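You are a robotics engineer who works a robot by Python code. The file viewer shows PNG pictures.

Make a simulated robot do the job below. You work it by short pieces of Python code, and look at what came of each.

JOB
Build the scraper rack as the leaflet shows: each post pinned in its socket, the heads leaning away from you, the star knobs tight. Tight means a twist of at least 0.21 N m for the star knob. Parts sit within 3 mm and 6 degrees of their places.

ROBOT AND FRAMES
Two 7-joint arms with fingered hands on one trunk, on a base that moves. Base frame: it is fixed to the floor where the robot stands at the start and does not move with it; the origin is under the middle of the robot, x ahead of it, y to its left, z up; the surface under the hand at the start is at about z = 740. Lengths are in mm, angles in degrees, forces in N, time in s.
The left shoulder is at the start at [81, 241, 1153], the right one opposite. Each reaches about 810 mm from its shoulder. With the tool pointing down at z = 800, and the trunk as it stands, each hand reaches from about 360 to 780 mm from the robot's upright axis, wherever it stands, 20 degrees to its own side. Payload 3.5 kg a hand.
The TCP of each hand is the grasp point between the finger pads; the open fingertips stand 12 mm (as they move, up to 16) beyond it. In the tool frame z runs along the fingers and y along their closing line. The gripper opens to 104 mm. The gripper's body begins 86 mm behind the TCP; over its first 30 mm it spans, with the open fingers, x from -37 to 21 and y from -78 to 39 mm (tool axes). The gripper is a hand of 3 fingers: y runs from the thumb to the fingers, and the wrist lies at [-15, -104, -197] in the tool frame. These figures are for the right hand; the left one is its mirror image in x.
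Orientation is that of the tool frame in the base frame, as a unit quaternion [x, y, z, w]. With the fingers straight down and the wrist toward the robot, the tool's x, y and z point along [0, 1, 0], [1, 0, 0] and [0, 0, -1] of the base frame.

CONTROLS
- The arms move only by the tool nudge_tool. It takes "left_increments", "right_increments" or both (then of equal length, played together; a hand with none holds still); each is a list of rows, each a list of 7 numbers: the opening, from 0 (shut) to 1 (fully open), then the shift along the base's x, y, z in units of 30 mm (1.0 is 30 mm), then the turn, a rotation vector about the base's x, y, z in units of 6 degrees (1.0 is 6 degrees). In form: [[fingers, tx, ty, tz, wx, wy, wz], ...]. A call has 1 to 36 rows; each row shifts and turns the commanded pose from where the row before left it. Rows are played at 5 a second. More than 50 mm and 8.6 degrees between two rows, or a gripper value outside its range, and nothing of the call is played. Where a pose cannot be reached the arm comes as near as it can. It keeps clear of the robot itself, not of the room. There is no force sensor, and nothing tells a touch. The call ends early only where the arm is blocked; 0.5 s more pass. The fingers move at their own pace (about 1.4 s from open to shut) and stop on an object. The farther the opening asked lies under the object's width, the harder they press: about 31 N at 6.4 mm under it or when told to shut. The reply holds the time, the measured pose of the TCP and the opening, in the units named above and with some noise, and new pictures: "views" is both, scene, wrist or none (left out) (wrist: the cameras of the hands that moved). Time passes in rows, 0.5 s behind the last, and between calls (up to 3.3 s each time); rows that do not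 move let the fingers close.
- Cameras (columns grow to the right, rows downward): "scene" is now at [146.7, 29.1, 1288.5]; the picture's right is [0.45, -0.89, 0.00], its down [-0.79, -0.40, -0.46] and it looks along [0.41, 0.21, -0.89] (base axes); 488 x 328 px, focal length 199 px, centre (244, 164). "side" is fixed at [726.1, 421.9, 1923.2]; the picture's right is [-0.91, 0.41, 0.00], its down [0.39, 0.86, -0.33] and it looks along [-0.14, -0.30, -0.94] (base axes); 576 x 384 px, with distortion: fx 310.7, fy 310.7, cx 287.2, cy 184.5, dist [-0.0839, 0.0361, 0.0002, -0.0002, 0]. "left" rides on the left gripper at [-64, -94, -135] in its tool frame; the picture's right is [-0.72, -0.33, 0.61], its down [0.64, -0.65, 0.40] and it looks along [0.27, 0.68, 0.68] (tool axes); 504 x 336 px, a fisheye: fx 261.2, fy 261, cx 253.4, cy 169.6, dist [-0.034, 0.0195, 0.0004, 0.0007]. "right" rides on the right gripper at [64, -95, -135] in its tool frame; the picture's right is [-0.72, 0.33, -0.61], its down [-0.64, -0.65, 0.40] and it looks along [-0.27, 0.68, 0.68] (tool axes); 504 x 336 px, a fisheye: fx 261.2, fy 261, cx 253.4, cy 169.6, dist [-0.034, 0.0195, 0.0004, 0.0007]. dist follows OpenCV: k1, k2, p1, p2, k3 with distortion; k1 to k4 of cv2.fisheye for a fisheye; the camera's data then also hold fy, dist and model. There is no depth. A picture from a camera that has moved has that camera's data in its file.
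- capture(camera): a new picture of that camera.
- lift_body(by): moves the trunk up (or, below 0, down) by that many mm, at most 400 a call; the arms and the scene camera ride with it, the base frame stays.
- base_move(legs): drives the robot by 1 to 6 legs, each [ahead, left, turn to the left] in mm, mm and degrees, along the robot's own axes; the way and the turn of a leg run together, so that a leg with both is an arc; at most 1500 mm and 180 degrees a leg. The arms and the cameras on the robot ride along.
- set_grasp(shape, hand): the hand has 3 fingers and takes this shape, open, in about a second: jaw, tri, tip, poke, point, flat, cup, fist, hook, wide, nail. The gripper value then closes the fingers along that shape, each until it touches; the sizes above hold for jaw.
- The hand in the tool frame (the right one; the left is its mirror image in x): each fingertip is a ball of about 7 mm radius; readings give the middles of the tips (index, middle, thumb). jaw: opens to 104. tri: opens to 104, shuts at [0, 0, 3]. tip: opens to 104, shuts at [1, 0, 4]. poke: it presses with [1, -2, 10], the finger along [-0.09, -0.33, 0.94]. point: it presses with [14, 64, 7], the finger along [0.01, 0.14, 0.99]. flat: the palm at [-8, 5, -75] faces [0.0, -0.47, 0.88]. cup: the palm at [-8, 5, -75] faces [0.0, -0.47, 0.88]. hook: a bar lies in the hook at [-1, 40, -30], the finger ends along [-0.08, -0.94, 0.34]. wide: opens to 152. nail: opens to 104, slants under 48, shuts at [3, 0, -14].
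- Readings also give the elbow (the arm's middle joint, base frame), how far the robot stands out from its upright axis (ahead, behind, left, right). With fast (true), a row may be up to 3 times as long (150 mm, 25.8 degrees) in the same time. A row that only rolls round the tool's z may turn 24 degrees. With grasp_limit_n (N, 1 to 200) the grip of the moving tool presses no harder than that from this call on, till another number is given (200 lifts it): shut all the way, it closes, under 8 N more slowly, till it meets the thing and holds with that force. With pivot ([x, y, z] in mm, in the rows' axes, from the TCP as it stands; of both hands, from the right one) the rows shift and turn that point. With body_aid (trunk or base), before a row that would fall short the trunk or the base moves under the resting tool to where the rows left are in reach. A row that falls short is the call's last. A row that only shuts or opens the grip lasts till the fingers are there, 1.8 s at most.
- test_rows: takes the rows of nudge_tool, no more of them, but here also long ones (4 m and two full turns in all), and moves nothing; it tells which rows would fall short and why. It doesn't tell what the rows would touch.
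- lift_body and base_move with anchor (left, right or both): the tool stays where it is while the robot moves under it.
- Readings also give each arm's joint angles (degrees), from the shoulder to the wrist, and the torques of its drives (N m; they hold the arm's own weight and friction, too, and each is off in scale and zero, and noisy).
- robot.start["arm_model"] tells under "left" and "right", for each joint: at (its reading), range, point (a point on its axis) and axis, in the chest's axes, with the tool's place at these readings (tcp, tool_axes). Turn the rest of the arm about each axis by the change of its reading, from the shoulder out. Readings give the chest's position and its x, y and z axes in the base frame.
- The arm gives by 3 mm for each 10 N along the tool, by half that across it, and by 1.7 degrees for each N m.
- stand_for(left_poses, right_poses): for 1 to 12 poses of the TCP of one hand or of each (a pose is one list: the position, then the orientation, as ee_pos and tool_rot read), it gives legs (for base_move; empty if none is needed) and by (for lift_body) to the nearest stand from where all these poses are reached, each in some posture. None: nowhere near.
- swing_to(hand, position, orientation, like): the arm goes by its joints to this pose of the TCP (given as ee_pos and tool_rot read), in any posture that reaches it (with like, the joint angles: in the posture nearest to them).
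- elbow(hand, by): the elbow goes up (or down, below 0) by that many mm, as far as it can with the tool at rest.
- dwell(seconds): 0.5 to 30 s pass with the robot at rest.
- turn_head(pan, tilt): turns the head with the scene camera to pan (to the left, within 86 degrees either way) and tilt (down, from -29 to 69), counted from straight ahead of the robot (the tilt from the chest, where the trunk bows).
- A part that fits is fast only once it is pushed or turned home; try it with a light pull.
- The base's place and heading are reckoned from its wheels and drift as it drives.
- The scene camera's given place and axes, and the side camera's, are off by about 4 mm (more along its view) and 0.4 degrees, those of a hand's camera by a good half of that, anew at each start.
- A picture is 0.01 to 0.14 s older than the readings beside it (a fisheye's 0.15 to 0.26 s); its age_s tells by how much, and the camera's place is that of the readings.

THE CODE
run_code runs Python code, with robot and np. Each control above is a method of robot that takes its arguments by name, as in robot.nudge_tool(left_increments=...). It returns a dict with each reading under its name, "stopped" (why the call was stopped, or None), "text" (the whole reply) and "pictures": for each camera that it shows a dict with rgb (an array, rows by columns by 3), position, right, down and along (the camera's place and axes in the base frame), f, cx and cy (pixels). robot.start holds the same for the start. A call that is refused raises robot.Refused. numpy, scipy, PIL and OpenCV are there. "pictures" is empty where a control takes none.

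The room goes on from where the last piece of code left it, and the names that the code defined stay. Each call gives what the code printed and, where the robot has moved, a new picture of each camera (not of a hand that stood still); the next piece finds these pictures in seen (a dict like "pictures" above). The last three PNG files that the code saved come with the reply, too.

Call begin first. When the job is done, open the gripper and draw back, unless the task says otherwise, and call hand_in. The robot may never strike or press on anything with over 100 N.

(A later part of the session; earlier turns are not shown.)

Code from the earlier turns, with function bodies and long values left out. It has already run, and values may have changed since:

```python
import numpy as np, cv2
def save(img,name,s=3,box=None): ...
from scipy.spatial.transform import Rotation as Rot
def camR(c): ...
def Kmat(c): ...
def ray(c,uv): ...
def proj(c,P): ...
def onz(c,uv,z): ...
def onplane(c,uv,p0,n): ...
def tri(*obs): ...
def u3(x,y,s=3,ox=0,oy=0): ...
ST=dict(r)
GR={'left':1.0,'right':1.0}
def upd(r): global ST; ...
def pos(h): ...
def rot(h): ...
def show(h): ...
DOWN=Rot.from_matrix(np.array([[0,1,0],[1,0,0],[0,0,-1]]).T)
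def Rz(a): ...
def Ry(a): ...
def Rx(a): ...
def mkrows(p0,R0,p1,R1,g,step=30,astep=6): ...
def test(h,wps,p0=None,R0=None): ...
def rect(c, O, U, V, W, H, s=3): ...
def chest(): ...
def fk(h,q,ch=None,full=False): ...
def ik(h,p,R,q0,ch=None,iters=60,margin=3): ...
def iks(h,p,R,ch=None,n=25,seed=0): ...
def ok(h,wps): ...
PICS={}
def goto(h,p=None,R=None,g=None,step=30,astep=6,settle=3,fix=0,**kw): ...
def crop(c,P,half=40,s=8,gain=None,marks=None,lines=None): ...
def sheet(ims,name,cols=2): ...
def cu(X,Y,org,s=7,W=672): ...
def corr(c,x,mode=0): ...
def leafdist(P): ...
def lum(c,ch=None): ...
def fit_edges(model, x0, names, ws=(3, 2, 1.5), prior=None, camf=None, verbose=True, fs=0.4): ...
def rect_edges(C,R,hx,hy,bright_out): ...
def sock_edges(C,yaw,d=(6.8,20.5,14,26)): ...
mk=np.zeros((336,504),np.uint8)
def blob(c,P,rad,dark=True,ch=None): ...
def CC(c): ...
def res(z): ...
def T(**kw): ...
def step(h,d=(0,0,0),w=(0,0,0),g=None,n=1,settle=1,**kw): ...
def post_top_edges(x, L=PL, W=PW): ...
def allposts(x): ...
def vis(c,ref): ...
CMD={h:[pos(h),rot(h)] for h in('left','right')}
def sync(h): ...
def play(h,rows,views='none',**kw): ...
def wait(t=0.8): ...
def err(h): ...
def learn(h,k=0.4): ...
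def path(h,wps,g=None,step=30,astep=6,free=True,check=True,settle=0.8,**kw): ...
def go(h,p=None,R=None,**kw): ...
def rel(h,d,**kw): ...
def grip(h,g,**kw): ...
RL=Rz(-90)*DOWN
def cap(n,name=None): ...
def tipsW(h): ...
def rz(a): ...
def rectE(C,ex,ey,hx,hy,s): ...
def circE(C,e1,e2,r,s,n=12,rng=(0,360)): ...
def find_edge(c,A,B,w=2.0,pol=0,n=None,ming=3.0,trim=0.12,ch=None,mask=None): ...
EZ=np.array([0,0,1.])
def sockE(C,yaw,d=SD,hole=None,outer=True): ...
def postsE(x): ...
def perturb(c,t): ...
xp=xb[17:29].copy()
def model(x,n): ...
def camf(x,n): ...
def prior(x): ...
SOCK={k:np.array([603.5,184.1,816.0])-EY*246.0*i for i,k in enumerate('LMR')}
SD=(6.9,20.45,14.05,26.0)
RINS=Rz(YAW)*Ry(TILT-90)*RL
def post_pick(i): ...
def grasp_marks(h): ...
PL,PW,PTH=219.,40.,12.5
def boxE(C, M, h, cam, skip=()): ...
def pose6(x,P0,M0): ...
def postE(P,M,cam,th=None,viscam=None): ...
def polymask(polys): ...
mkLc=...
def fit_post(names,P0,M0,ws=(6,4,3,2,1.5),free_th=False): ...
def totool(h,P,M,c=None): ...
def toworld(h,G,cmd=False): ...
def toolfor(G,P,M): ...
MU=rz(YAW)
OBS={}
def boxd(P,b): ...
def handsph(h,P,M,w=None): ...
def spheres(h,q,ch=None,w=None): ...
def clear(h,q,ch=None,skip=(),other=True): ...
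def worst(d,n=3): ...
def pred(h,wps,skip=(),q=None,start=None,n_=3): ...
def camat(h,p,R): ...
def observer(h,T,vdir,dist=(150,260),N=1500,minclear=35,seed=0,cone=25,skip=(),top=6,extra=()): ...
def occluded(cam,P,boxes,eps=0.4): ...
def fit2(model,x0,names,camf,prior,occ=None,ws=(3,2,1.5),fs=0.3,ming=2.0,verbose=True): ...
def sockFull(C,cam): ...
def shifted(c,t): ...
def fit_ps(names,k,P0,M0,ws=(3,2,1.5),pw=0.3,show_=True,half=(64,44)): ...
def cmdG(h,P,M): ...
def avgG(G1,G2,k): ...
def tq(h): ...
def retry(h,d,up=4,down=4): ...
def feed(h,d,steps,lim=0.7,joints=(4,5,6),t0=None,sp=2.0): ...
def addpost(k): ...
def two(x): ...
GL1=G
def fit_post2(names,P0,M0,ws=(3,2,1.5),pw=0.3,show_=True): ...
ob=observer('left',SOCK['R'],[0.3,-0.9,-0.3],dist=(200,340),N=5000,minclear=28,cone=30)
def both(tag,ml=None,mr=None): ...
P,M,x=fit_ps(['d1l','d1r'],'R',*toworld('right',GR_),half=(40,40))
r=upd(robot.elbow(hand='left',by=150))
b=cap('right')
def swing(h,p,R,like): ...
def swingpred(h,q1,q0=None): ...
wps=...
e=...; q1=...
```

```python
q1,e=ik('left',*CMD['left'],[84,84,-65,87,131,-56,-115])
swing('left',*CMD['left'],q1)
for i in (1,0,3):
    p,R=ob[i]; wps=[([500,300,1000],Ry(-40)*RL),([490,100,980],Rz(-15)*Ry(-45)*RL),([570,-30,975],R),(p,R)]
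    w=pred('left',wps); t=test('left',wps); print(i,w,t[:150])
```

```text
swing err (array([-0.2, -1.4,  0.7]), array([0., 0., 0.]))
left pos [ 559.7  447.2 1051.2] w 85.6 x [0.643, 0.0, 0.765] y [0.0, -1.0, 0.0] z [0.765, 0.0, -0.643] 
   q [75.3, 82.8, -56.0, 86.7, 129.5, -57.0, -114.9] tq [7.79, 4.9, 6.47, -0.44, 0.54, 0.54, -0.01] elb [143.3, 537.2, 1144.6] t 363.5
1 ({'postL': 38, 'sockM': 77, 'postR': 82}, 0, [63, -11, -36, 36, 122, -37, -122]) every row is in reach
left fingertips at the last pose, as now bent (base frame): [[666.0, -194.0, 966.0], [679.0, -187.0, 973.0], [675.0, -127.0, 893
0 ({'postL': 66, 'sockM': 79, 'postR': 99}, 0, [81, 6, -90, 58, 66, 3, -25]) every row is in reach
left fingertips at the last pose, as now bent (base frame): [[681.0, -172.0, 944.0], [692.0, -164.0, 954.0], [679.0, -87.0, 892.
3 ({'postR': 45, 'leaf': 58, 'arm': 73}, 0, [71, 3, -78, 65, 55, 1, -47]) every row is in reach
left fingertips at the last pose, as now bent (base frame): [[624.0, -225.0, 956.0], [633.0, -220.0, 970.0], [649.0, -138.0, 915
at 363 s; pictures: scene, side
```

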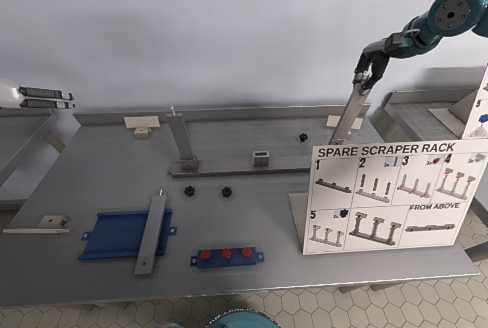

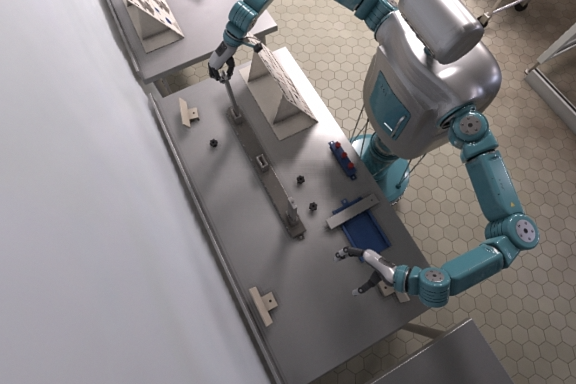

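```python
def spath(h,wps,minc=22,skip=(),step=22,astep=4.5,g=None,settle=1.0,chunk=4,**kw):
    if g is None: g=GR[h]
    wps=[(np.array(p,float),R) for p,R in wps]
    w=pred(h,wps,skip)
    if min(w[0].values())<minc: raise RuntimeError('pred clearance %s'%(w,))
    if not ok(h,wps): raise RuntimeError('unreachable')
    p0,R0=CMD[h]; rows=[]; W={}
    for p,R in wps: rows+=mkrows(p0,R0,p,R,g,step,astep); p0=p;R0=R
    for i in range(0,len(rows),chunk):
        r=play(h,rows[i:i+chunk],**kw)
        if r.get('bad'): raise RuntimeError('move stopped')
        cl=clear(h,ST[h+'_joint angles'],skip=skip)
        for k,v in cl.items(): W[k]=min(W.get(k,1e9),v)
        if min(cl.values())<minc: raise RuntimeError('clearance %s'%worst(cl))
    wait(settle); e,w_=err(h)
    if np.linalg.norm(e)>3.5 or np.linalg.norm(w_)>1: print('  path err',e,w_)
    learn(h); print(h,'clear',worst(W),'q',ST[h+'_joint angles'])
p,R=ob[0]; p=p+[-15,-25,-15]
spath('left',[([500,300,1000],Ry(-40)*RL),([490,100,980],Rz(-15)*Ry(-45)*RL),([570,-30,975],R),(p,R)],settle=2.5)
a,b=both('d2')
P,M,x=fit_ps(['d2l','d2r'],'R',P+[0,0,12],M,half=(40,40))
```

```text
left clear {'sockM': 61, 'postR': 72, 'postL': 82} q [74.2, 2.5, -80.9, 57.4, 59.0, -1.3, -28.4]
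{'d2l': (173, 0.42), 'd2r': (103, 0.65)}
post bottom rel socket [-2.93, 7.26, 20.72] rot [2.33, 1.95, -0.77] sd [0.41, 0.85, 0.45, 0.31, 0.17, 0.47] cam [ 0.4  0.2 -0.1  0.2  0.4 -0.1]
crop origin 336 66 s 9
crop origin 114 228 s 9
at 377 s; pictures: scene, left, side, a.png
```

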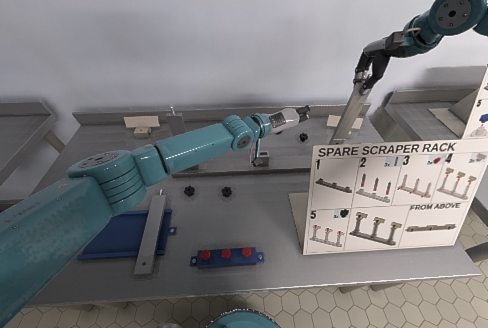

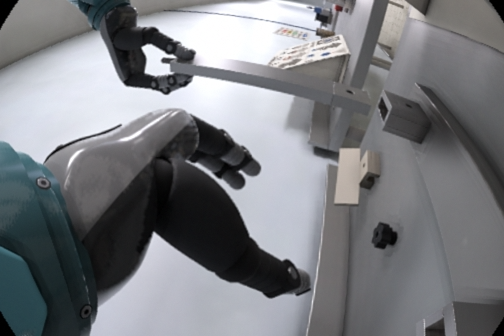

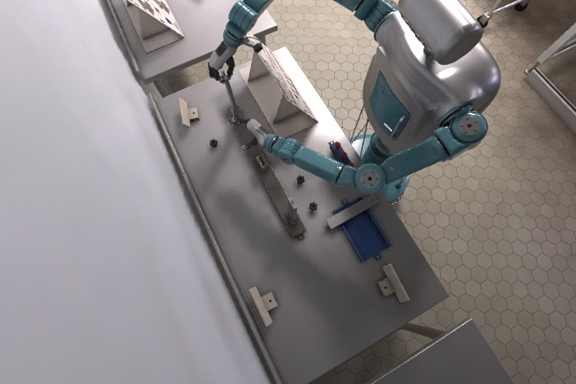

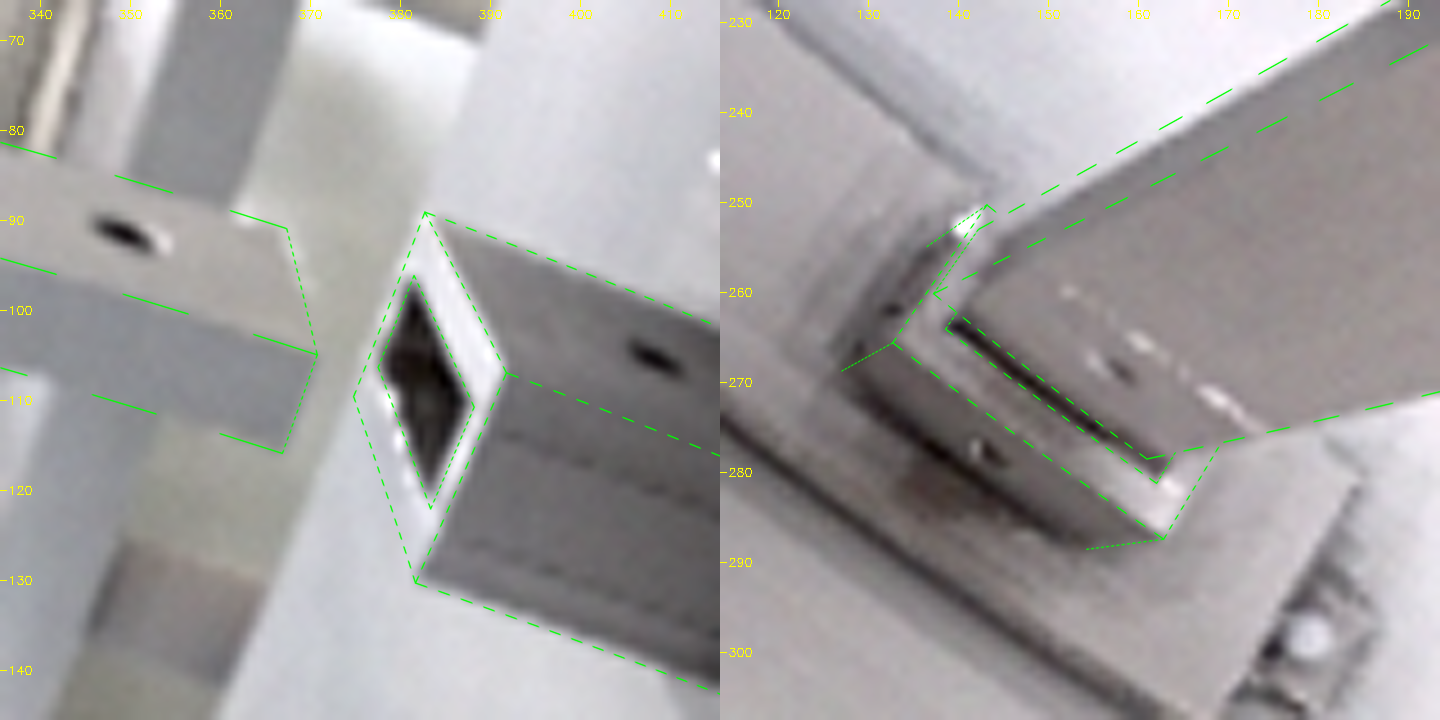

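```python
import io,contextlib
def edge_score(c,E,bx,mask):
    s=0
    for e in E:
        f=find_edge(c,e[0],e[1],0.75,e[2],ming=2.0,mask=mask)
        if not f: continue
        oc=occluded(c['position'],[e[0]+(e[1]-e[0])*a[0] for a in f],bx)
        s+=sum(min(1,np.sqrt(a[3]/10)) for a,z in zip(f,oc) if not z)
    return s
def fit_ps_multi(names,k,P0,M0,starts,**kw):
    best=None
    for d in starts:
        top=P0+M0[:,2]*PL; P1=P0+MU@np.array(d,float); ax=(top-P1)/np.linalg.norm(top-P1)
        M1=Rot.align_vectors([ax],[M0[:,2]])[0].as_matrix()@M0
        with contextlib.redirect_stdout(io.StringIO()): P,M,x=fit_ps(names,k,P1,M1,show_=False,ws=(2.5,1.5))
        sc_=sum(edge_score(shifted(CC(PICS[n]),x[6+3*i:9+3*i]),postE(P,M,CC(PICS[n])['position']),[(SOCK[k]-EZ*25,MU,(SD[2],SD[3],25))],PICS[n]['mask']) for i,n in enumerate(names))
        print(d,round(sc_),MU.T@(P-SOCK[k]))
        if best is None or sc_>best[0]: best=(sc_,P,M)
    return fit_ps(names,k,best[1],best[2],ws=(1.5,1.2),**kw)
P,M,x=fit_ps_multi(['d2l','d2r'],'R',P,M,[(0,0,0),(0,-3,0),(0,-6,0),(0,-9,0)],half=(40,40))
```

```text
(0, 0, 0) 131 [-2.1  4.9 20.3]
(0, -3, 0) 128 [-1.5  3.9 20.2]
(0, -6, 0) 128 [-1.4  3.8 20.2]
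(0, -9, 0) 128 [-1.4  3.7 20.2]
{'d2l': (170, 0.29), 'd2r': (118, 0.34)}
post bottom rel socket [-1.42, 3.99, 20.13] rot [1.25, 1.55, -0.12] sd [0.31, 0.42, 0.41, 0.14, 0.14, 0.39] cam [ 0.6  0.2 -0.2 -0.   0.5  0.1]
crop origin 336 66 s 9
crop origin 114 228 s 9
at 377 s; pictures: a.png
```

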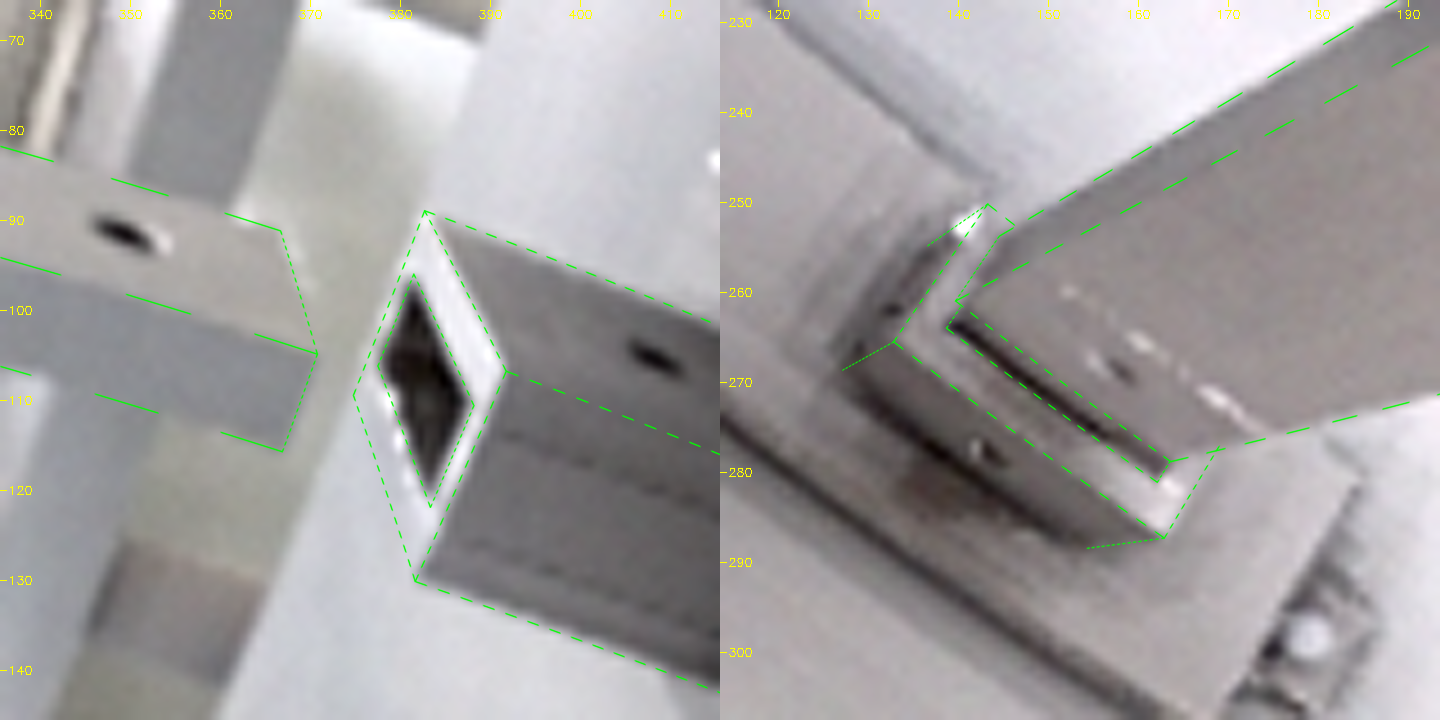

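```python
G=cmdG('right',P,M)
go('right',*toolfor(G,SOCK['R']+[0,0,4],MU),free=False,step=2,astep=0.3,settle=2.5)
a,b=both('d3')
P,M,x=fit_ps_multi(['d3l','d3r'],'R',*toworld('right',G,True),[(0,0,0),(0,-2.5,0),(0,2.5,0)],half=(40,40))
```

```text
(0, 0, 0) 134 [ 0.2 -0.1  4.5]
(0, -2.5, 0) 134 [ 0.3 -0.3  4.5]
(0, 2.5, 0) 134 [0.1 0.1 4.6]
{'d3l': (159, 0.3), 'd3r': (118, 0.38)}
post bottom rel socket [0.3, -0.32, 4.56] rot [-0.15, -0.18, 0.1] sd [0.31, 0.43, 0.39, 0.16, 0.14, 0.38] cam [ 0.7 -0.  -0.3  0.4  0.8  0.2]
crop origin 336 66 s 9
crop origin 114 226 s 9
at 382 s; pictures: scene, right, side, a.png
```

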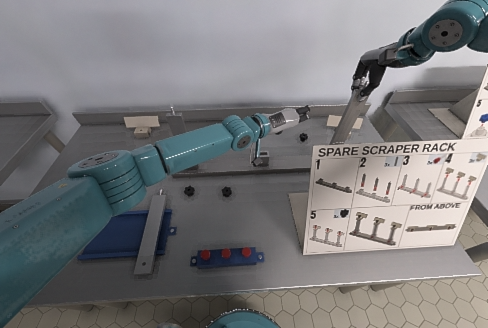

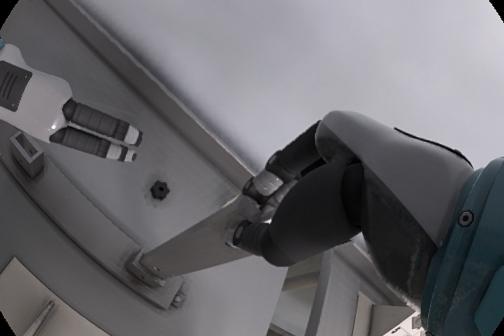

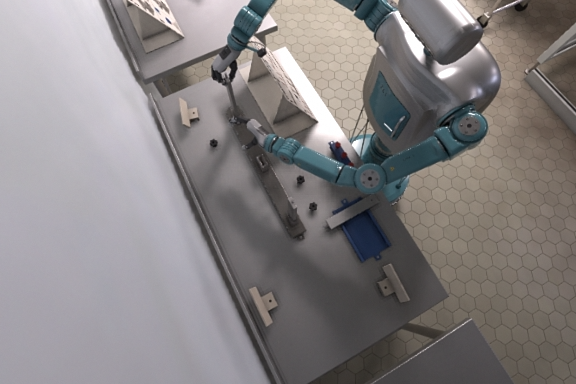

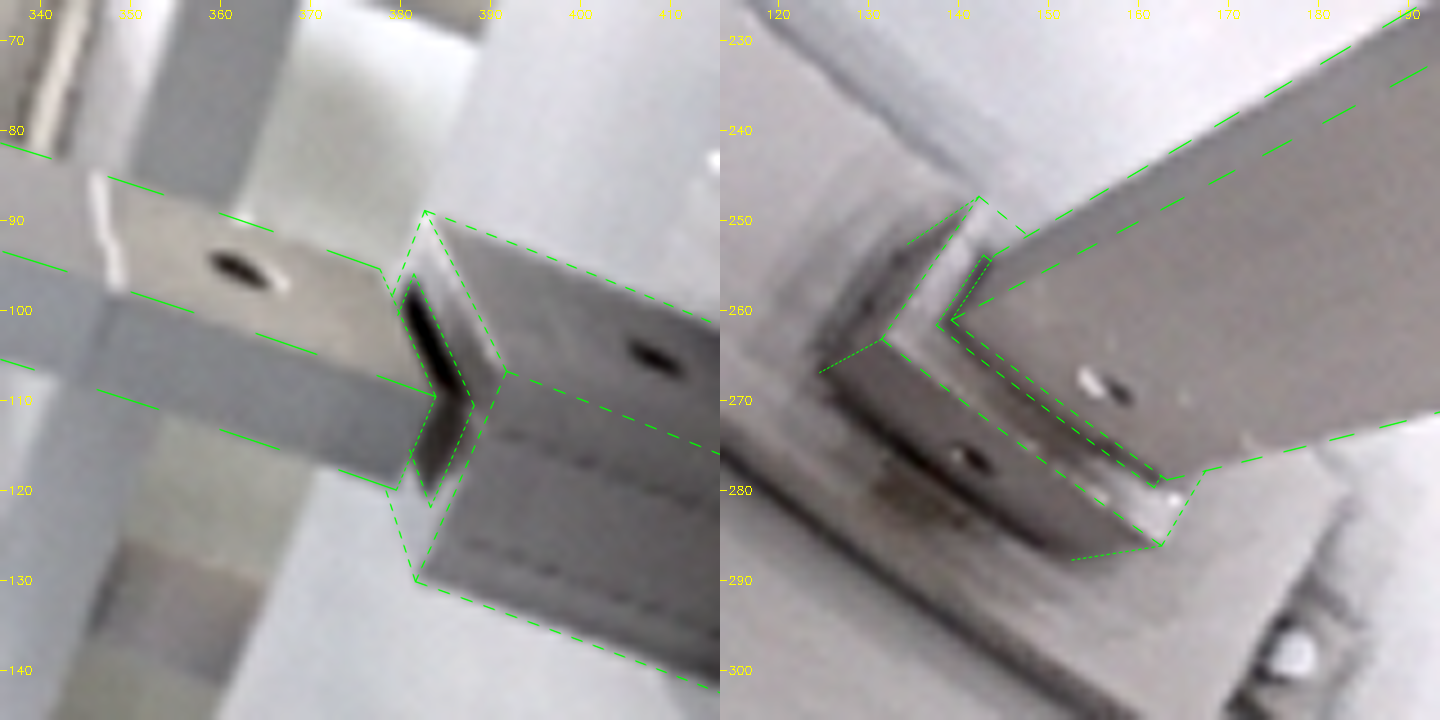

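```python
t0=tq('right')
rel('right',[0,0,-7],step=1,free=False,settle=1); print(err('right'),np.round(tq('right')-t0,2).tolist())
a,b=both('d4')
P,M,x=fit_ps(['d4l','d4r'],'R',SOCK['R']+[0,0,-1],MU,half=(40,40))
```

```text
(array([ 0.9,  2.4, -0.9]), array([-0.2, -0.3, -0.1])) [0.01, -0.03, 0.28, 0.01, 0.02, 0.02, -0.01]
{'d4l': (144, 0.4), 'd4r': (113, 0.47)}
post bottom rel socket [0.63, -0.39, -2.16] rot [-0.18, -0.23, 0.1] sd [0.34, 0.44, 0.6, 0.16, 0.15, 0.41] cam [ 0.3  0.9 -0.1  0.2 -1.8  0.6]
crop origin 336 66 s 9
crop origin 116 226 s 9
at 384 s; pictures: scene, right, side, a.png
```

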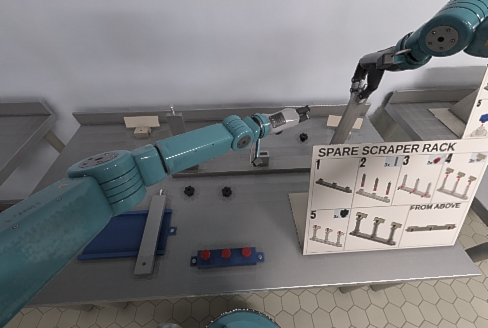

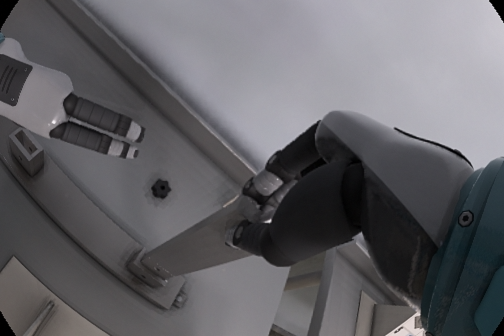

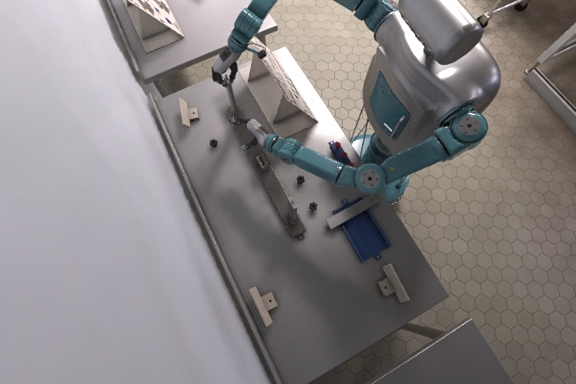

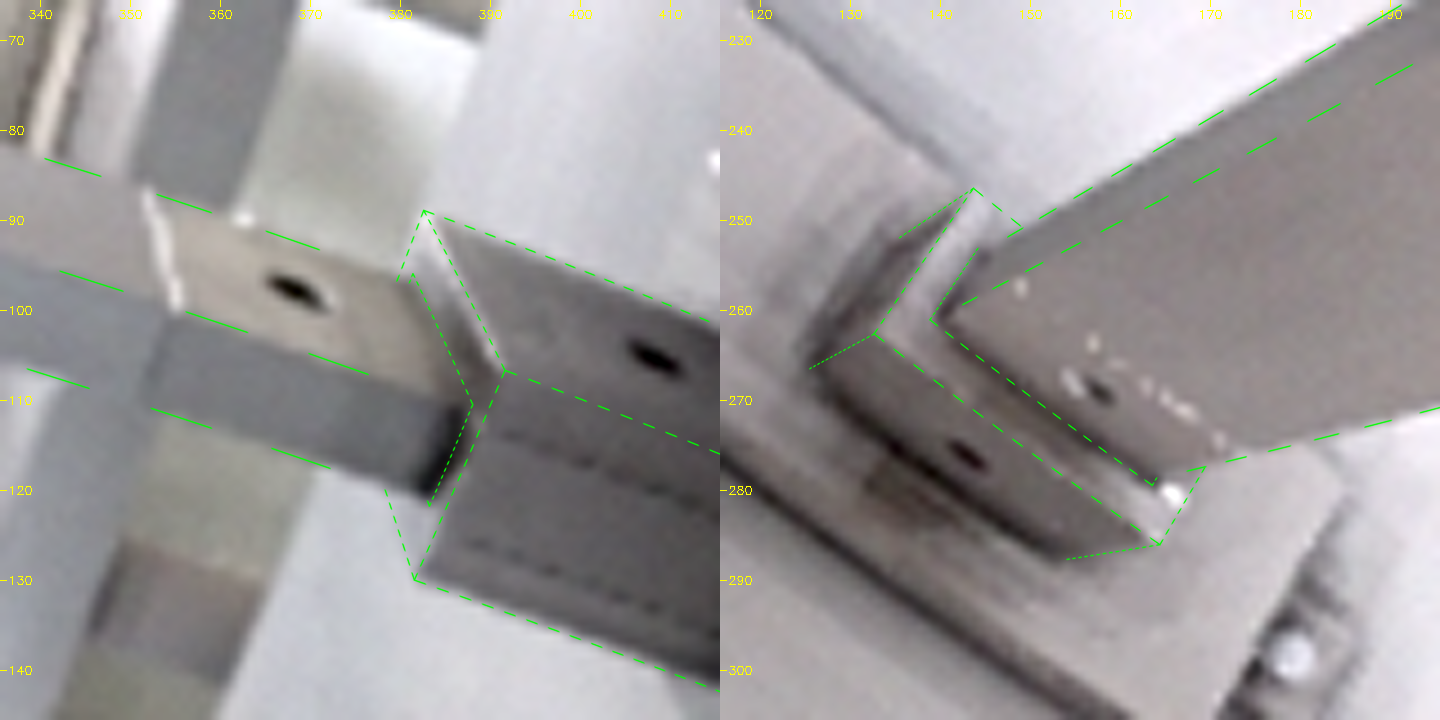

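```python
def force(h,dt,at=None):
    P,M,pts,axs=fk(h,ST[h+'_joint angles'],None,True)
    if at is not None: P=at
    J=np.cross(axs,(P-pts)/1000); w=1/np.array([.3,.3,.3,.3,.06,.06,.04])
    return -np.linalg.lstsq(np.vstack([J*w[:,None],np.eye(3)*0.1]),np.r_[dt*w,0,0,0],rcond=None)[0]
def feed(h,d,steps,lim=3.5,t0=None,sp=2.0,at=None):
    t0=tq(h) if t0 is None else t0; d=np.array(d,float); s=0
    for st in steps:
        rel(h,d*st,step=sp,free=False,check=False,settle=0.5); s+=st
        dt=tq(h)-t0; F=force(h,dt,at); print(round(s,1),'F',F,np.round(dt[4:],2).tolist(),err(h)[0])
        if np.linalg.norm(F)>lim: print('load'); break
    return s
s=feed('right',[0,0,-1],[4,6,6,6,6,6,6,4,2,2,2,2],t0=t0,lim=5)
a,b=both('d5')
P,M,x=fit_ps(['d5l','d5r'],'R',SOCK['R']+[0,0,-min(49,s+2)],MU,half=(60,60))
```

```text
4 F [ 0.8  0.2 -1. ] [0.02, 0.02, -0.03] [-0.2  0.4 -0.9]
10 F [ 0.4 -0.2 -0.2] [0.05, 0.0, 0.01] [ 0.7 -0.1 -1.1]
16 F [ 0.7 -0.  -0.6] [0.04, 0.01, 0.01] [ 0.9 -0.8 -0.2]
22 F [ 1.  -0.1 -1. ] [0.06, 0.02, 0.02] [ 1.9 -0.  -1. ]
28 F [-0.2 -0.3  0.6] [0.07, -0.03, -0.05] [ 1.5  0.8 -0. ]
34 F [ 0.8 -0.  -0.5] [0.04, 0.06, 0.02] [ 0.3 -0.  -0.9]
40 F [ 1.   0.1 -0.1] [0.07, 0.11, -0.03] [-1.5 -0.9 -0.9]
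44 F [ 1.  -0.  -0.5] [0.07, 0.06, 0.0] [ 1.  -0.2 -1.5]
46 F [ 1.2 -0.1 -0.3] [0.1, 0.09, -0.03] [ 0.2  0.4 -0.5]
48 F [ 1.1 -0.2  3.3] [0.27, 0.35, -0.05] [-1.3  1.5 -0. ]
50 F [-0.2 -0.6  7.7] [0.39, 0.51, -0.06] [0.7 1.5 1.6]
load
{'d5l': (129, 0.37), 'd5r': (96, 0.48)}
post bottom rel socket [0.21, -0.09, -47.37] rot [-0.33, -0.26, 0.86] sd [0.53, 0.6, 0.98, 0.22, 0.2, 0.43] cam [-0.2  3.2  0.3 -0.1 -0.7  0.8]
crop origin 316 46 s 6
crop origin 109 201 s 6
at 400 s; pictures: scene, right, side, a.png
```

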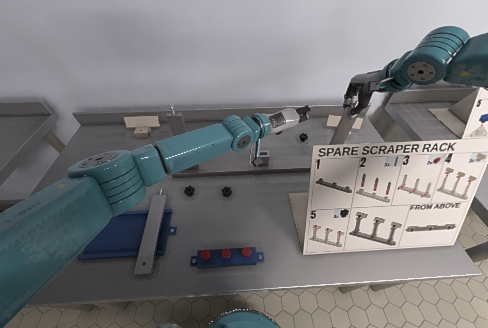

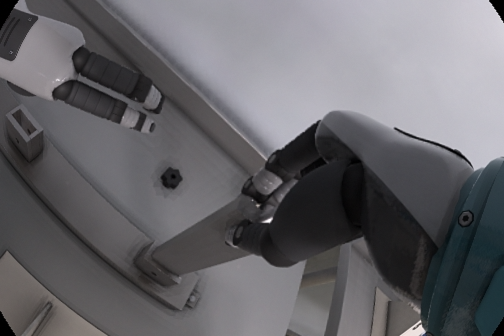

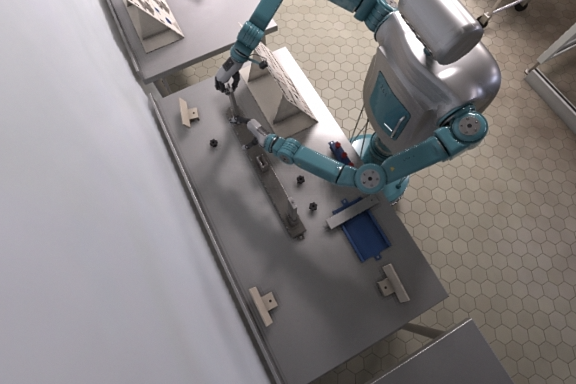

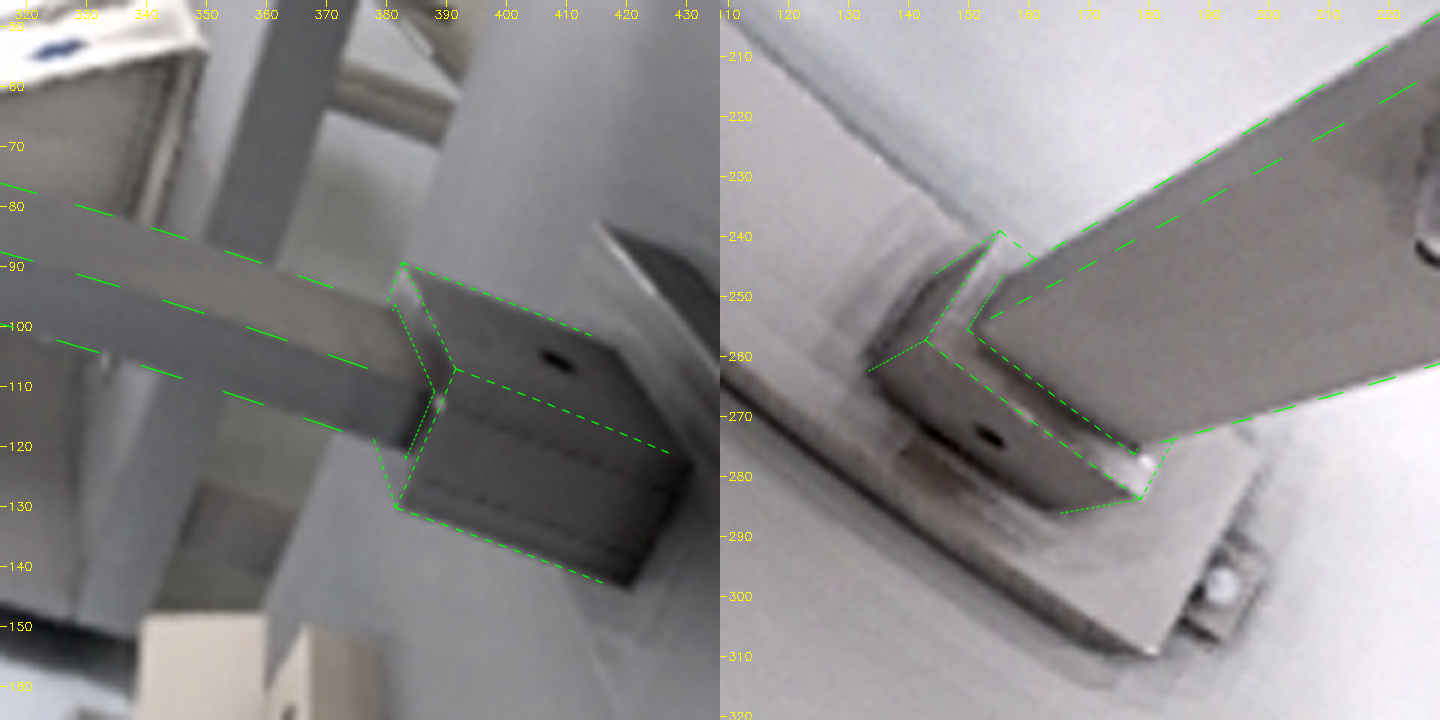

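```python
rel('right',[0,0,2.5],free=False); grip('right',0.2); grip('right',0.5)
rel('right',[0,0,80],step=12); addpost('R')
C,R=post_pick(1)
spath('left',[([570,-30,975],CMD['left'][1]),([480,100,960],Rz(-15)*Ry(-45)*RL),(C+[20,0,130],R),(C+[0,1,45],R)],g=0.5,minc=15)
go('left',C+[0,1,24],R,step=10); show('left')
c=cap('left','e1'); c['mask']=mkLc
x,sd_=fit_edges(lambda x,n:postsE(np.r_[x[:3],xp[3:]])[:4],xp[:3],['e1'],prior=lambda x:(x-xp[:3])*.1); print(x-xp[:3])
sheet([crop(CC(c),pos('left'),half=120,s=3,marks=np.vstack([tipsW('left'),tipsW('left')-[0,0,24]]),lines=[e[:2] for e in postsE(xp)[:4]])],'a.png',1)
pM=toolfor(GL1,SOCK['M']+[0,0,-49],MU)
print(test('left',[(C+[0,0,130],R),([480,100,970],RINS),(pM[0]+[0,0,90],pM[1]),pM]))
```

```text
right width 21.3 tips [[6.4, 17.7, 3.5], [-10.9, 17.7, 2.8], [0.1, -18.9, 2.8]]
right width 49.3 tips [[5.5, 32.2, 4.3], [-11.1, 33.1, 3.9], [-0.3, -33.3, 3.3]]
left clear {'cradle': 20, 'table': 51, 'postL': 88} q [61.4, 65.5, -71.4, 102.0, 111.4, -65.6, -56.5]
left pos [379.  254.9 791.2] w 51.7 x [0.961, 0.096, -0.26] y [0.098, -0.995, -0.003] z [-0.259, -0.023, -0.966] 
   q [59.2, 64.4, -72.0, 100.4, 110.6, -63.8, -58.4] tq [9.15, 4.99, 5.2, 0.83, 0.56, 0.14, -0.01] elb [206.7, 499.9, 1061.7] t 420.8
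{'e1': (57, 0.49)}
[ 0.2 -4.5 -0.9]
crop origin 145 98 s 3
left hand would fall short: row 4 (row 4: joint 4 at its end (1 is at the shoulder); short by 56.0 mm and 26.0 degrees; another posture of the arm reaches the last pose; with body_aid the robot looks for a place from which the rows are in reach)
left fingertips at the last pose, as now bent (base frame): [[618.0, -91.0, 875.0], [622.0, -91.0, 891.0], [615.0, -24.0, 880.0]]
at 421 s; pictures: scene, right, left, side, a.png
```

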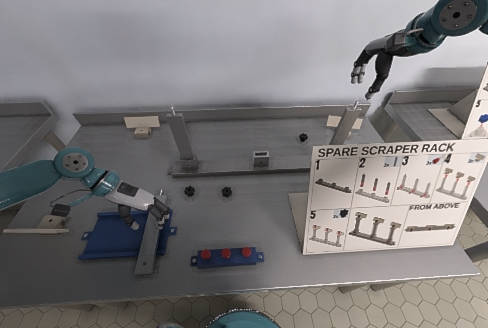

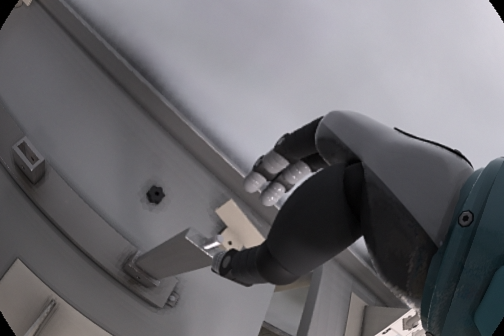

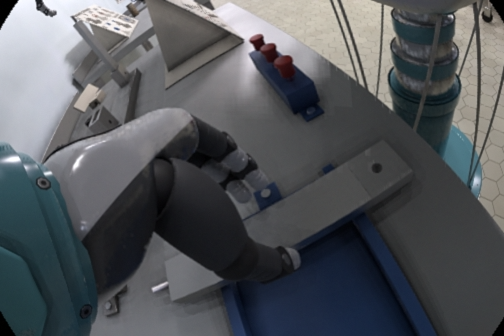

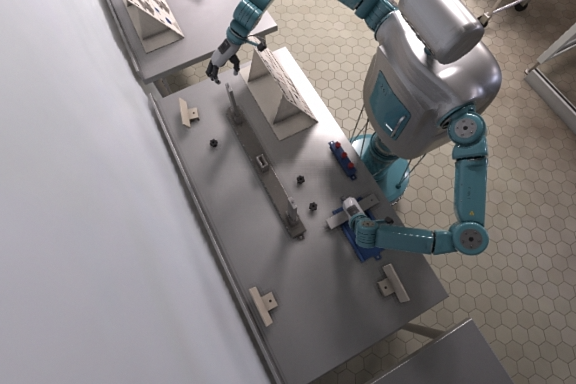

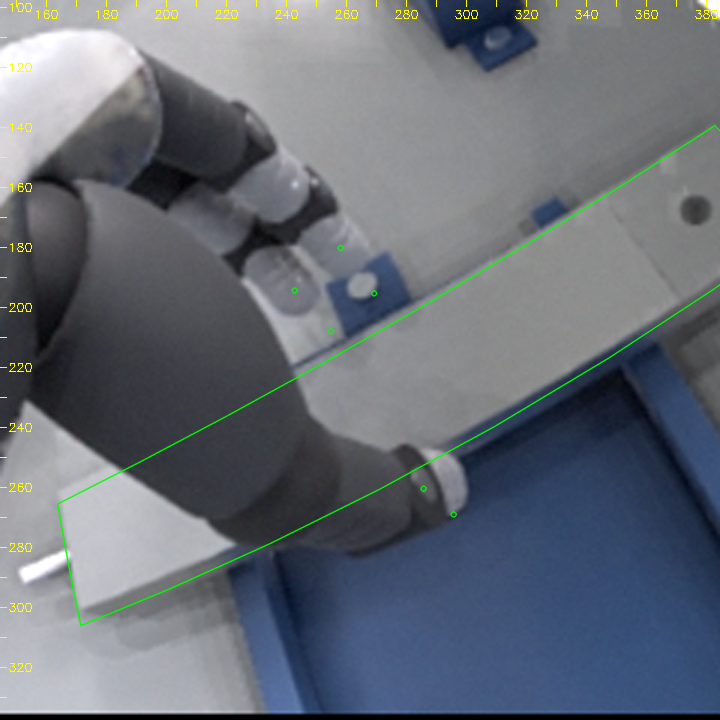

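```python
xp[:3]=x; C,R=post_pick(1)
path('left',[(C+[0,0.3,20],R),(C+[0,0.3,-0.7],R)],step=8); print(err('left'))
grip('left',0.42); grip('left',0.25)
rel('left',[0,0,40],step=8); show('left')
c=cap('left','e2'); c['mask']=mkLc
G0=totool('left',*fit_post(['c3l'],*toworld('left',GL1),ws=(1,))[:2]) if False else None
M0=rz(xp[2])@Ry(90).as_matrix(); P0=np.array([xp[0],xp[1],763+39.5])-M0[:,2]*PL
P,M,x,sd_=fit_post(['e2'],P0,M0,ws=(4,3,2,1.5)); print(x); print('tips in post frame',(tipsW('left')-P)@M)
G=totool('left',P,M)
sheet([crop(CC(c),pos('left'),half=160,s=2.5,marks=tipsW('left'),lines=[e[:2] for e in postE(P,M,c['position'])])],'a.png',1)
pM=toolfor(G,SOCK['M']+[0,0,-49],MU)
wps=[(CMD['left'][0]+[0,0,70],CMD['left'][1]),([470,60,920],Ry(-35)*RL),([560,-30,960],Ry(-65)*RL),(pM[0]+[0,0,70],pM[1])]
print(test('left',wps+[pM])[:200],pred('left',wps+[pM]))
```

```text
(array([-0.5,  0.3, -0.4]), array([0.1, 0.1, 0.1]))
left width 44.4 tips [[-6.4, 28.8, 3.9], [10.7, 28.7, 4.2], [-0.1, -30.0, 2.4]]
left width 31.5 tips [[-6.9, 23.9, 4.1], [11.0, 24.6, 4.1], [0.8, -24.2, 2.8]]
left pos [379.7 252.7 807.1] w 31.2 x [0.962, 0.08, -0.262] y [0.082, -0.997, -0.003] z [-0.261, -0.019, -0.965] 
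   q [61.6, 64.8, -72.5, 102.0, 111.1, -65.2, -57.0] tq [9.78, 4.51, 6.25, 1.23, 0.9, 0.11, 0.0] elb [204.2, 502.8, 1065.4] t 428.1
{'e2': (63, 0.36)}
[ 0.3 -2.8 -2.4  0.4 -0.8  1.1 12.6]
tips in post frame [[ -2.8 -23.  106.5]
 [  1.6 -24.5 122.4]
 [ -2.3  24.4 113.8]]
crop origin 105 58 s 2.5
every row is in reach
left fingertips at the last pose, as now bent (base frame): [[617.0, -83.0, 874.0], [621.0, -84.0, 889.0], [614.0, -35.0, 880.0]] ({'sockM': 51, 'cradle': 52, 'leaf': 63}, 0, [59, 14, -77, 90, -16, -39, -10])
at 428 s; pictures: scene, left, side, a.png
```

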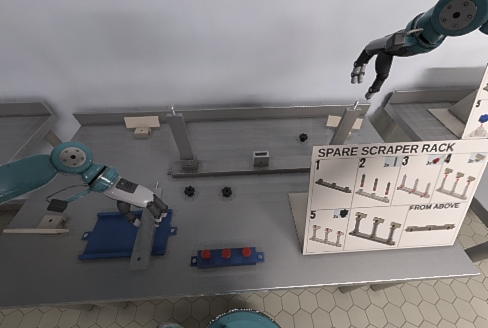

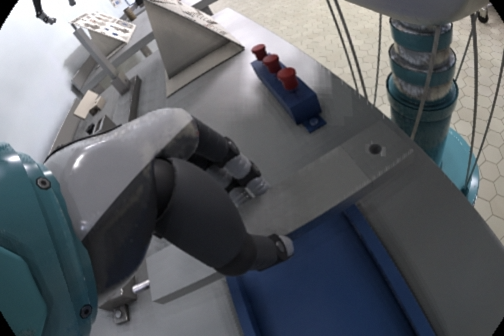

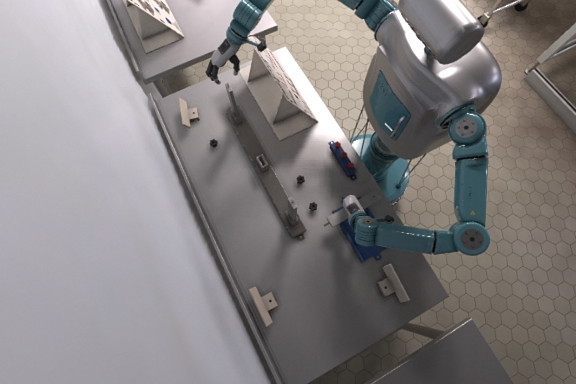

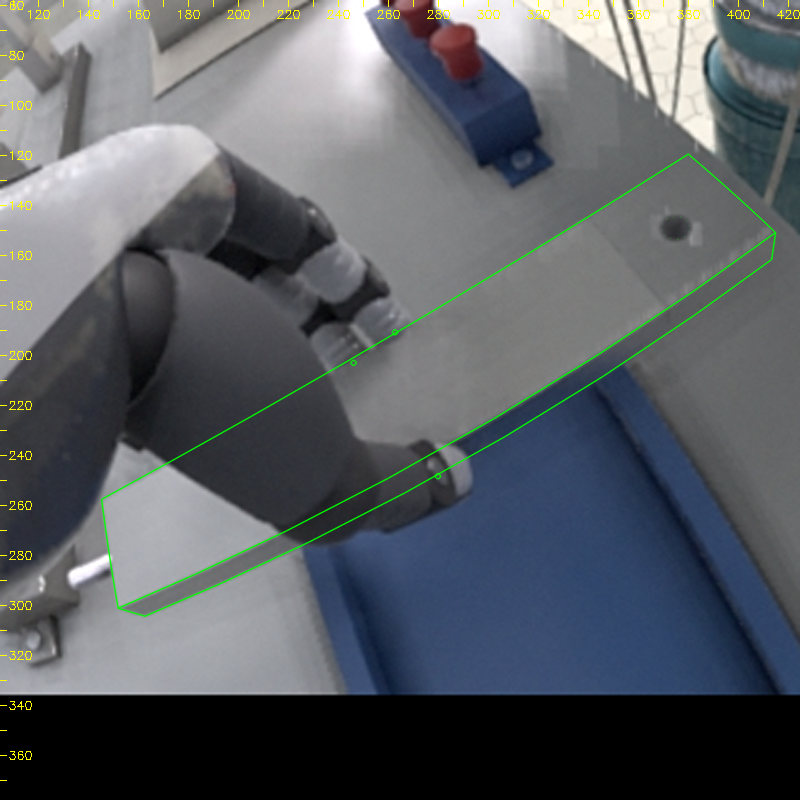

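```python
spath('left',wps,step=18,astep=3.5,minc=15,settle=1.5)
OBS['postM']=(SOCK['M']+[0,0,100],MU,(10,22,150))
ob=observer('right',SOCK['M'],[0.0,0.7,-0.7],dist=(180,340),N=5000,minclear=30,cone=35)
```

```text
left clear {'leaf': 69, 'cradle': 85, 'table': 116} q [66.1, 16.0, -75.1, 99.2, -4.1, -46.6, -16.9]
70 [ 582.3 -150.9  845.4] {'d': 218, 'ang': 21, 'uv': array([123., 200.]), 'cl': {'postR': 30, 'rail': 37, 'leaf': 42}, 'q': array([ 105.,   27., -120.,   68.,  -65.,   59.,  -88.]), 'z': [-0.3, 0.65, -0.7]}
89 [ 621.8 -131.8  909.4] {'d': 286, 'ang': 15, 'uv': array([197., 214.]), 'cl': {'postR': 31, 'postM': 35, 'arm': 35}, 'q': array([ 101.,   17., -114.,   37.,  -37.,   87.,  -21.]), 'z': [0.28, 0.71, -0.64]}
91 [ 617.7 -173.7  928.4] {'d': 292, 'ang': 32, 'uv': array([118., 213.]), 'cl': {'leaf': 47, 'arm': 48, 'postR': 49}, 'q': array([ 117.,   42., -124.,   97., -113.,   33., -103.]), 'z': [0.03, 0.31, -0.95]}
93 [ 608.9 -229.2  962.5] {'d': 327, 'ang': 30, 'uv': array([125.,  82.]), 'cl': {'postR': 51, 'leaf': 56, 'arm': 81}, 'q': array([ 125.,   40., -125.,   94.,  -97.,   46., -157.]), 'z': [0.05, -0.25, -0.97]}
94 [ 609.1 -175.7  929.2] {'d': 287, 'ang': 35, 'uv': array([153., 117.]), 'cl': {'arm': 42, 'postM': 49, 'leaf': 77}, 'q': array([ 117.,   26., -121.,   75.,  -79.,   56., -158.]), 'z': [-0.26, -0.18, -0.95]}
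108 [ 558.9 -188.7  953.3] {'d': 333, 'ang': 31, 'uv': array([116., 232.]), 'cl': {'leaf': 34, 'arm': 39, 'postR': 41}, 'q': array([ 126.,   42., -124.,  109., -104.,   60.,  -50.]), 'z': [0.09, 0.48, -0.87]}
at 440 s; pictures: scene, left, side
```

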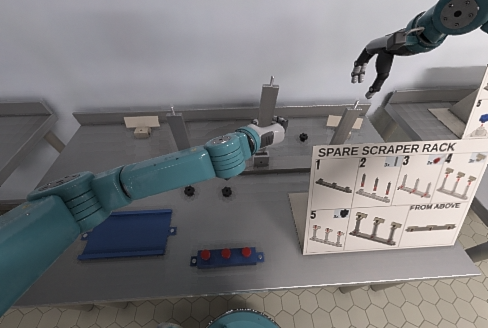

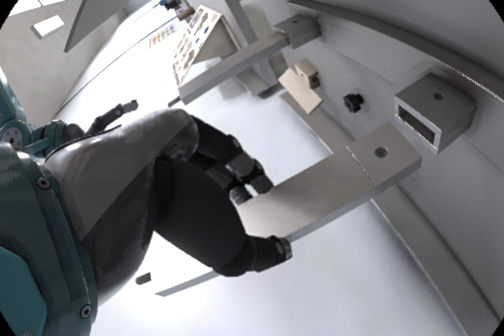

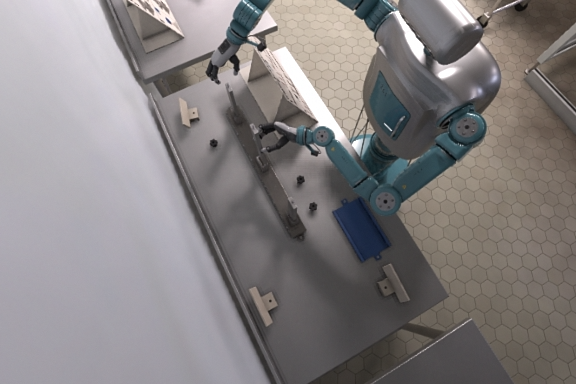

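```python
p,R=ob[2]
spath('right',[([625,-190,1080],Rz(15)*DOWN),(p+[0,-10,90],R),(p+[0,-10,15],R)],minc=25)
MASK={'left':mkLc,'right':mk}
go('left',*toolfor(G,SOCK['M']+[0,0,8],MU),step=6,settle=1.5)
a,b=both('e3')
P,M,x=fit_ps_multi(['e3l','e3r'],'M',*toworld('left',G),[(0,0,0),(-3,0,0),(3,0,0)],half=(60,40))
```

```text
right clear {'postR': 40, 'arm': 57, 'leaf': 58} q [117.0, 43.9, -121.9, 96.3, -110.1, 33.6, -107.1]
(0, 0, 0) 85 [0.4 1.3 6.7]
(-3, 0, 0) 132 [-3.1  3.1  7.5]
(3, 0, 0) 75 [ 2.7 -0.   8.2]
{'e3l': (183, 0.33), 'e3r': (122, 0.36)}
post bottom rel socket [-3.71, 3.42, 7.92] rot [1.47, 1.98, -0.08] sd [0.35, 0.2, 0.25, 0.07, 0.12, 0.4] cam [-1.  -0.4  0.2  0.5 -0.8 -0.1]
crop origin 337 78 s 6
crop origin 71 172 s 9
at 448 s; pictures: scene, right, left, side, a.png
```

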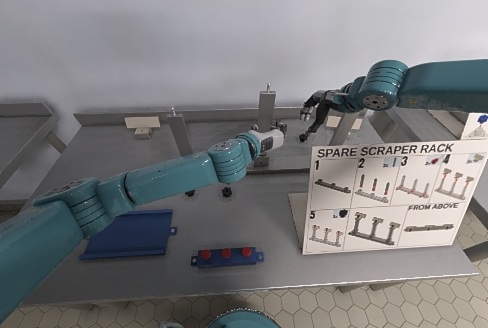

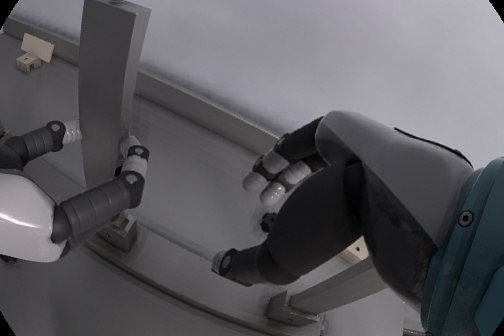

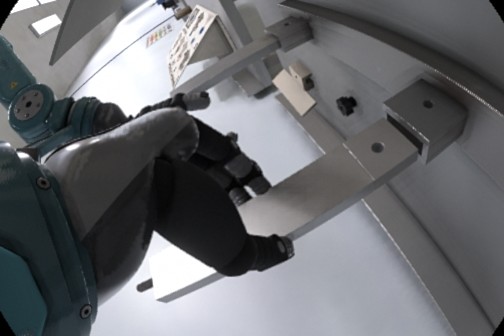

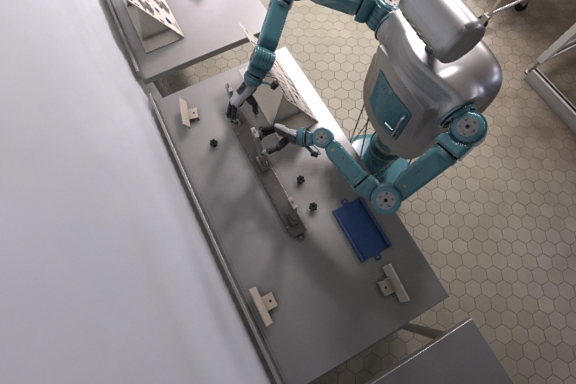

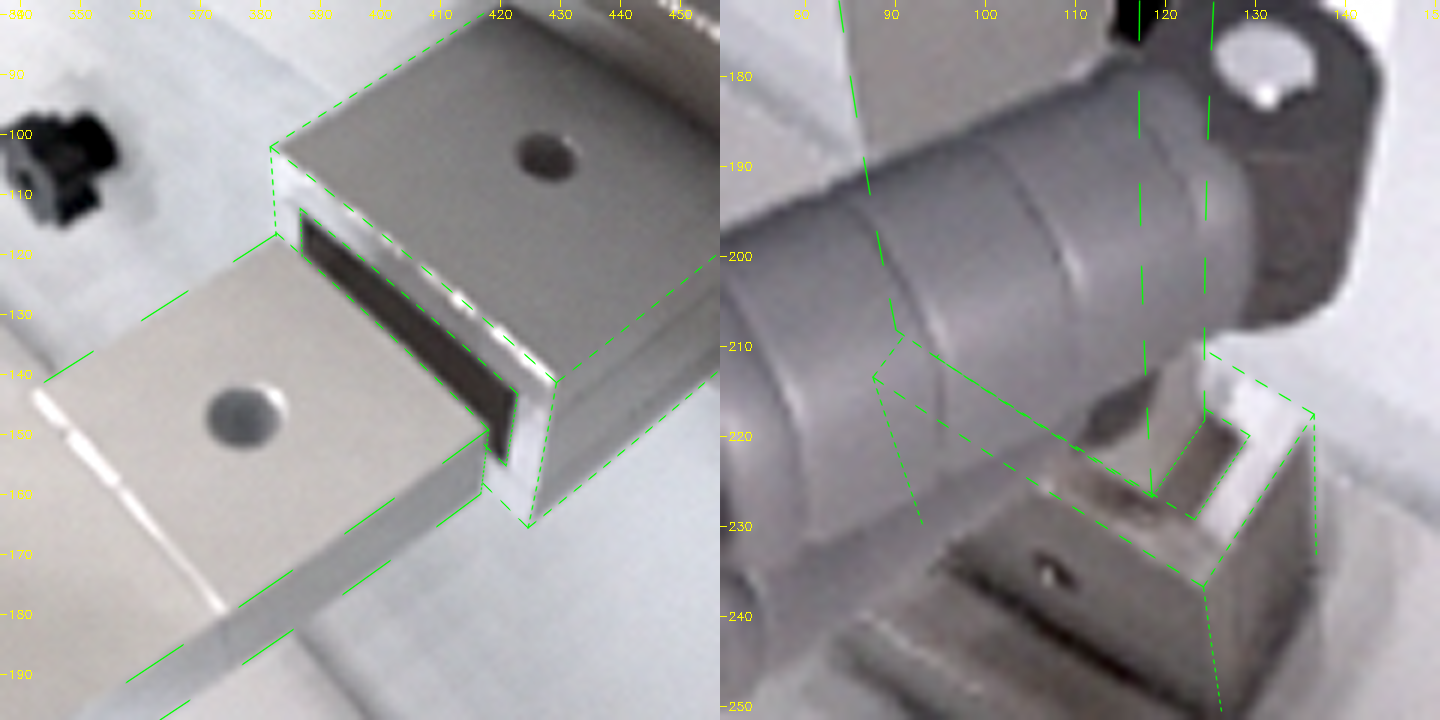

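```python
MASK['right']=mk|polymask([[(0,115),(84,115),(84,188),(113,174),(116,132),(155,132),(152,212),(126,214),(100,231),(75,252),(0,272)]])
G=cmdG('left',P,M)
go('left',*toolfor(G,SOCK['M']+[0,0,4],MU),free=False,step=2,astep=0.5,settle=1.2)
a,b=both('e4')
P,M,x=fit_ps_multi(['e4l','e4r'],'M',*toworld('left',G,True),[(0,0,0),(-1.5,1,0),(1.5,-1,0)],half=(60,40))
```

```text
(0, 0, 0) 136 [-0.2  0.5  3.2]
(-1.5, 1, 0) 136 [-0.3  0.6  3.2]
(1.5, -1, 0) 136 [-0.2  0.5  3.2]
{'e4l': (189, 0.37), 'e4r': (109, 0.33)}
post bottom rel socket [-0.43, 0.7, 3.31] rot [-0.05, 0.3, -0.17] sd [0.48, 0.28, 0.29, 0.09, 0.16, 0.44] cam [ 0.3 -0.3  0.7  0.5 -0.6 -0.2]
crop origin 335 80 s 6
crop origin 71 172 s 9
at 451 s; pictures: scene, left, side, a.png
```

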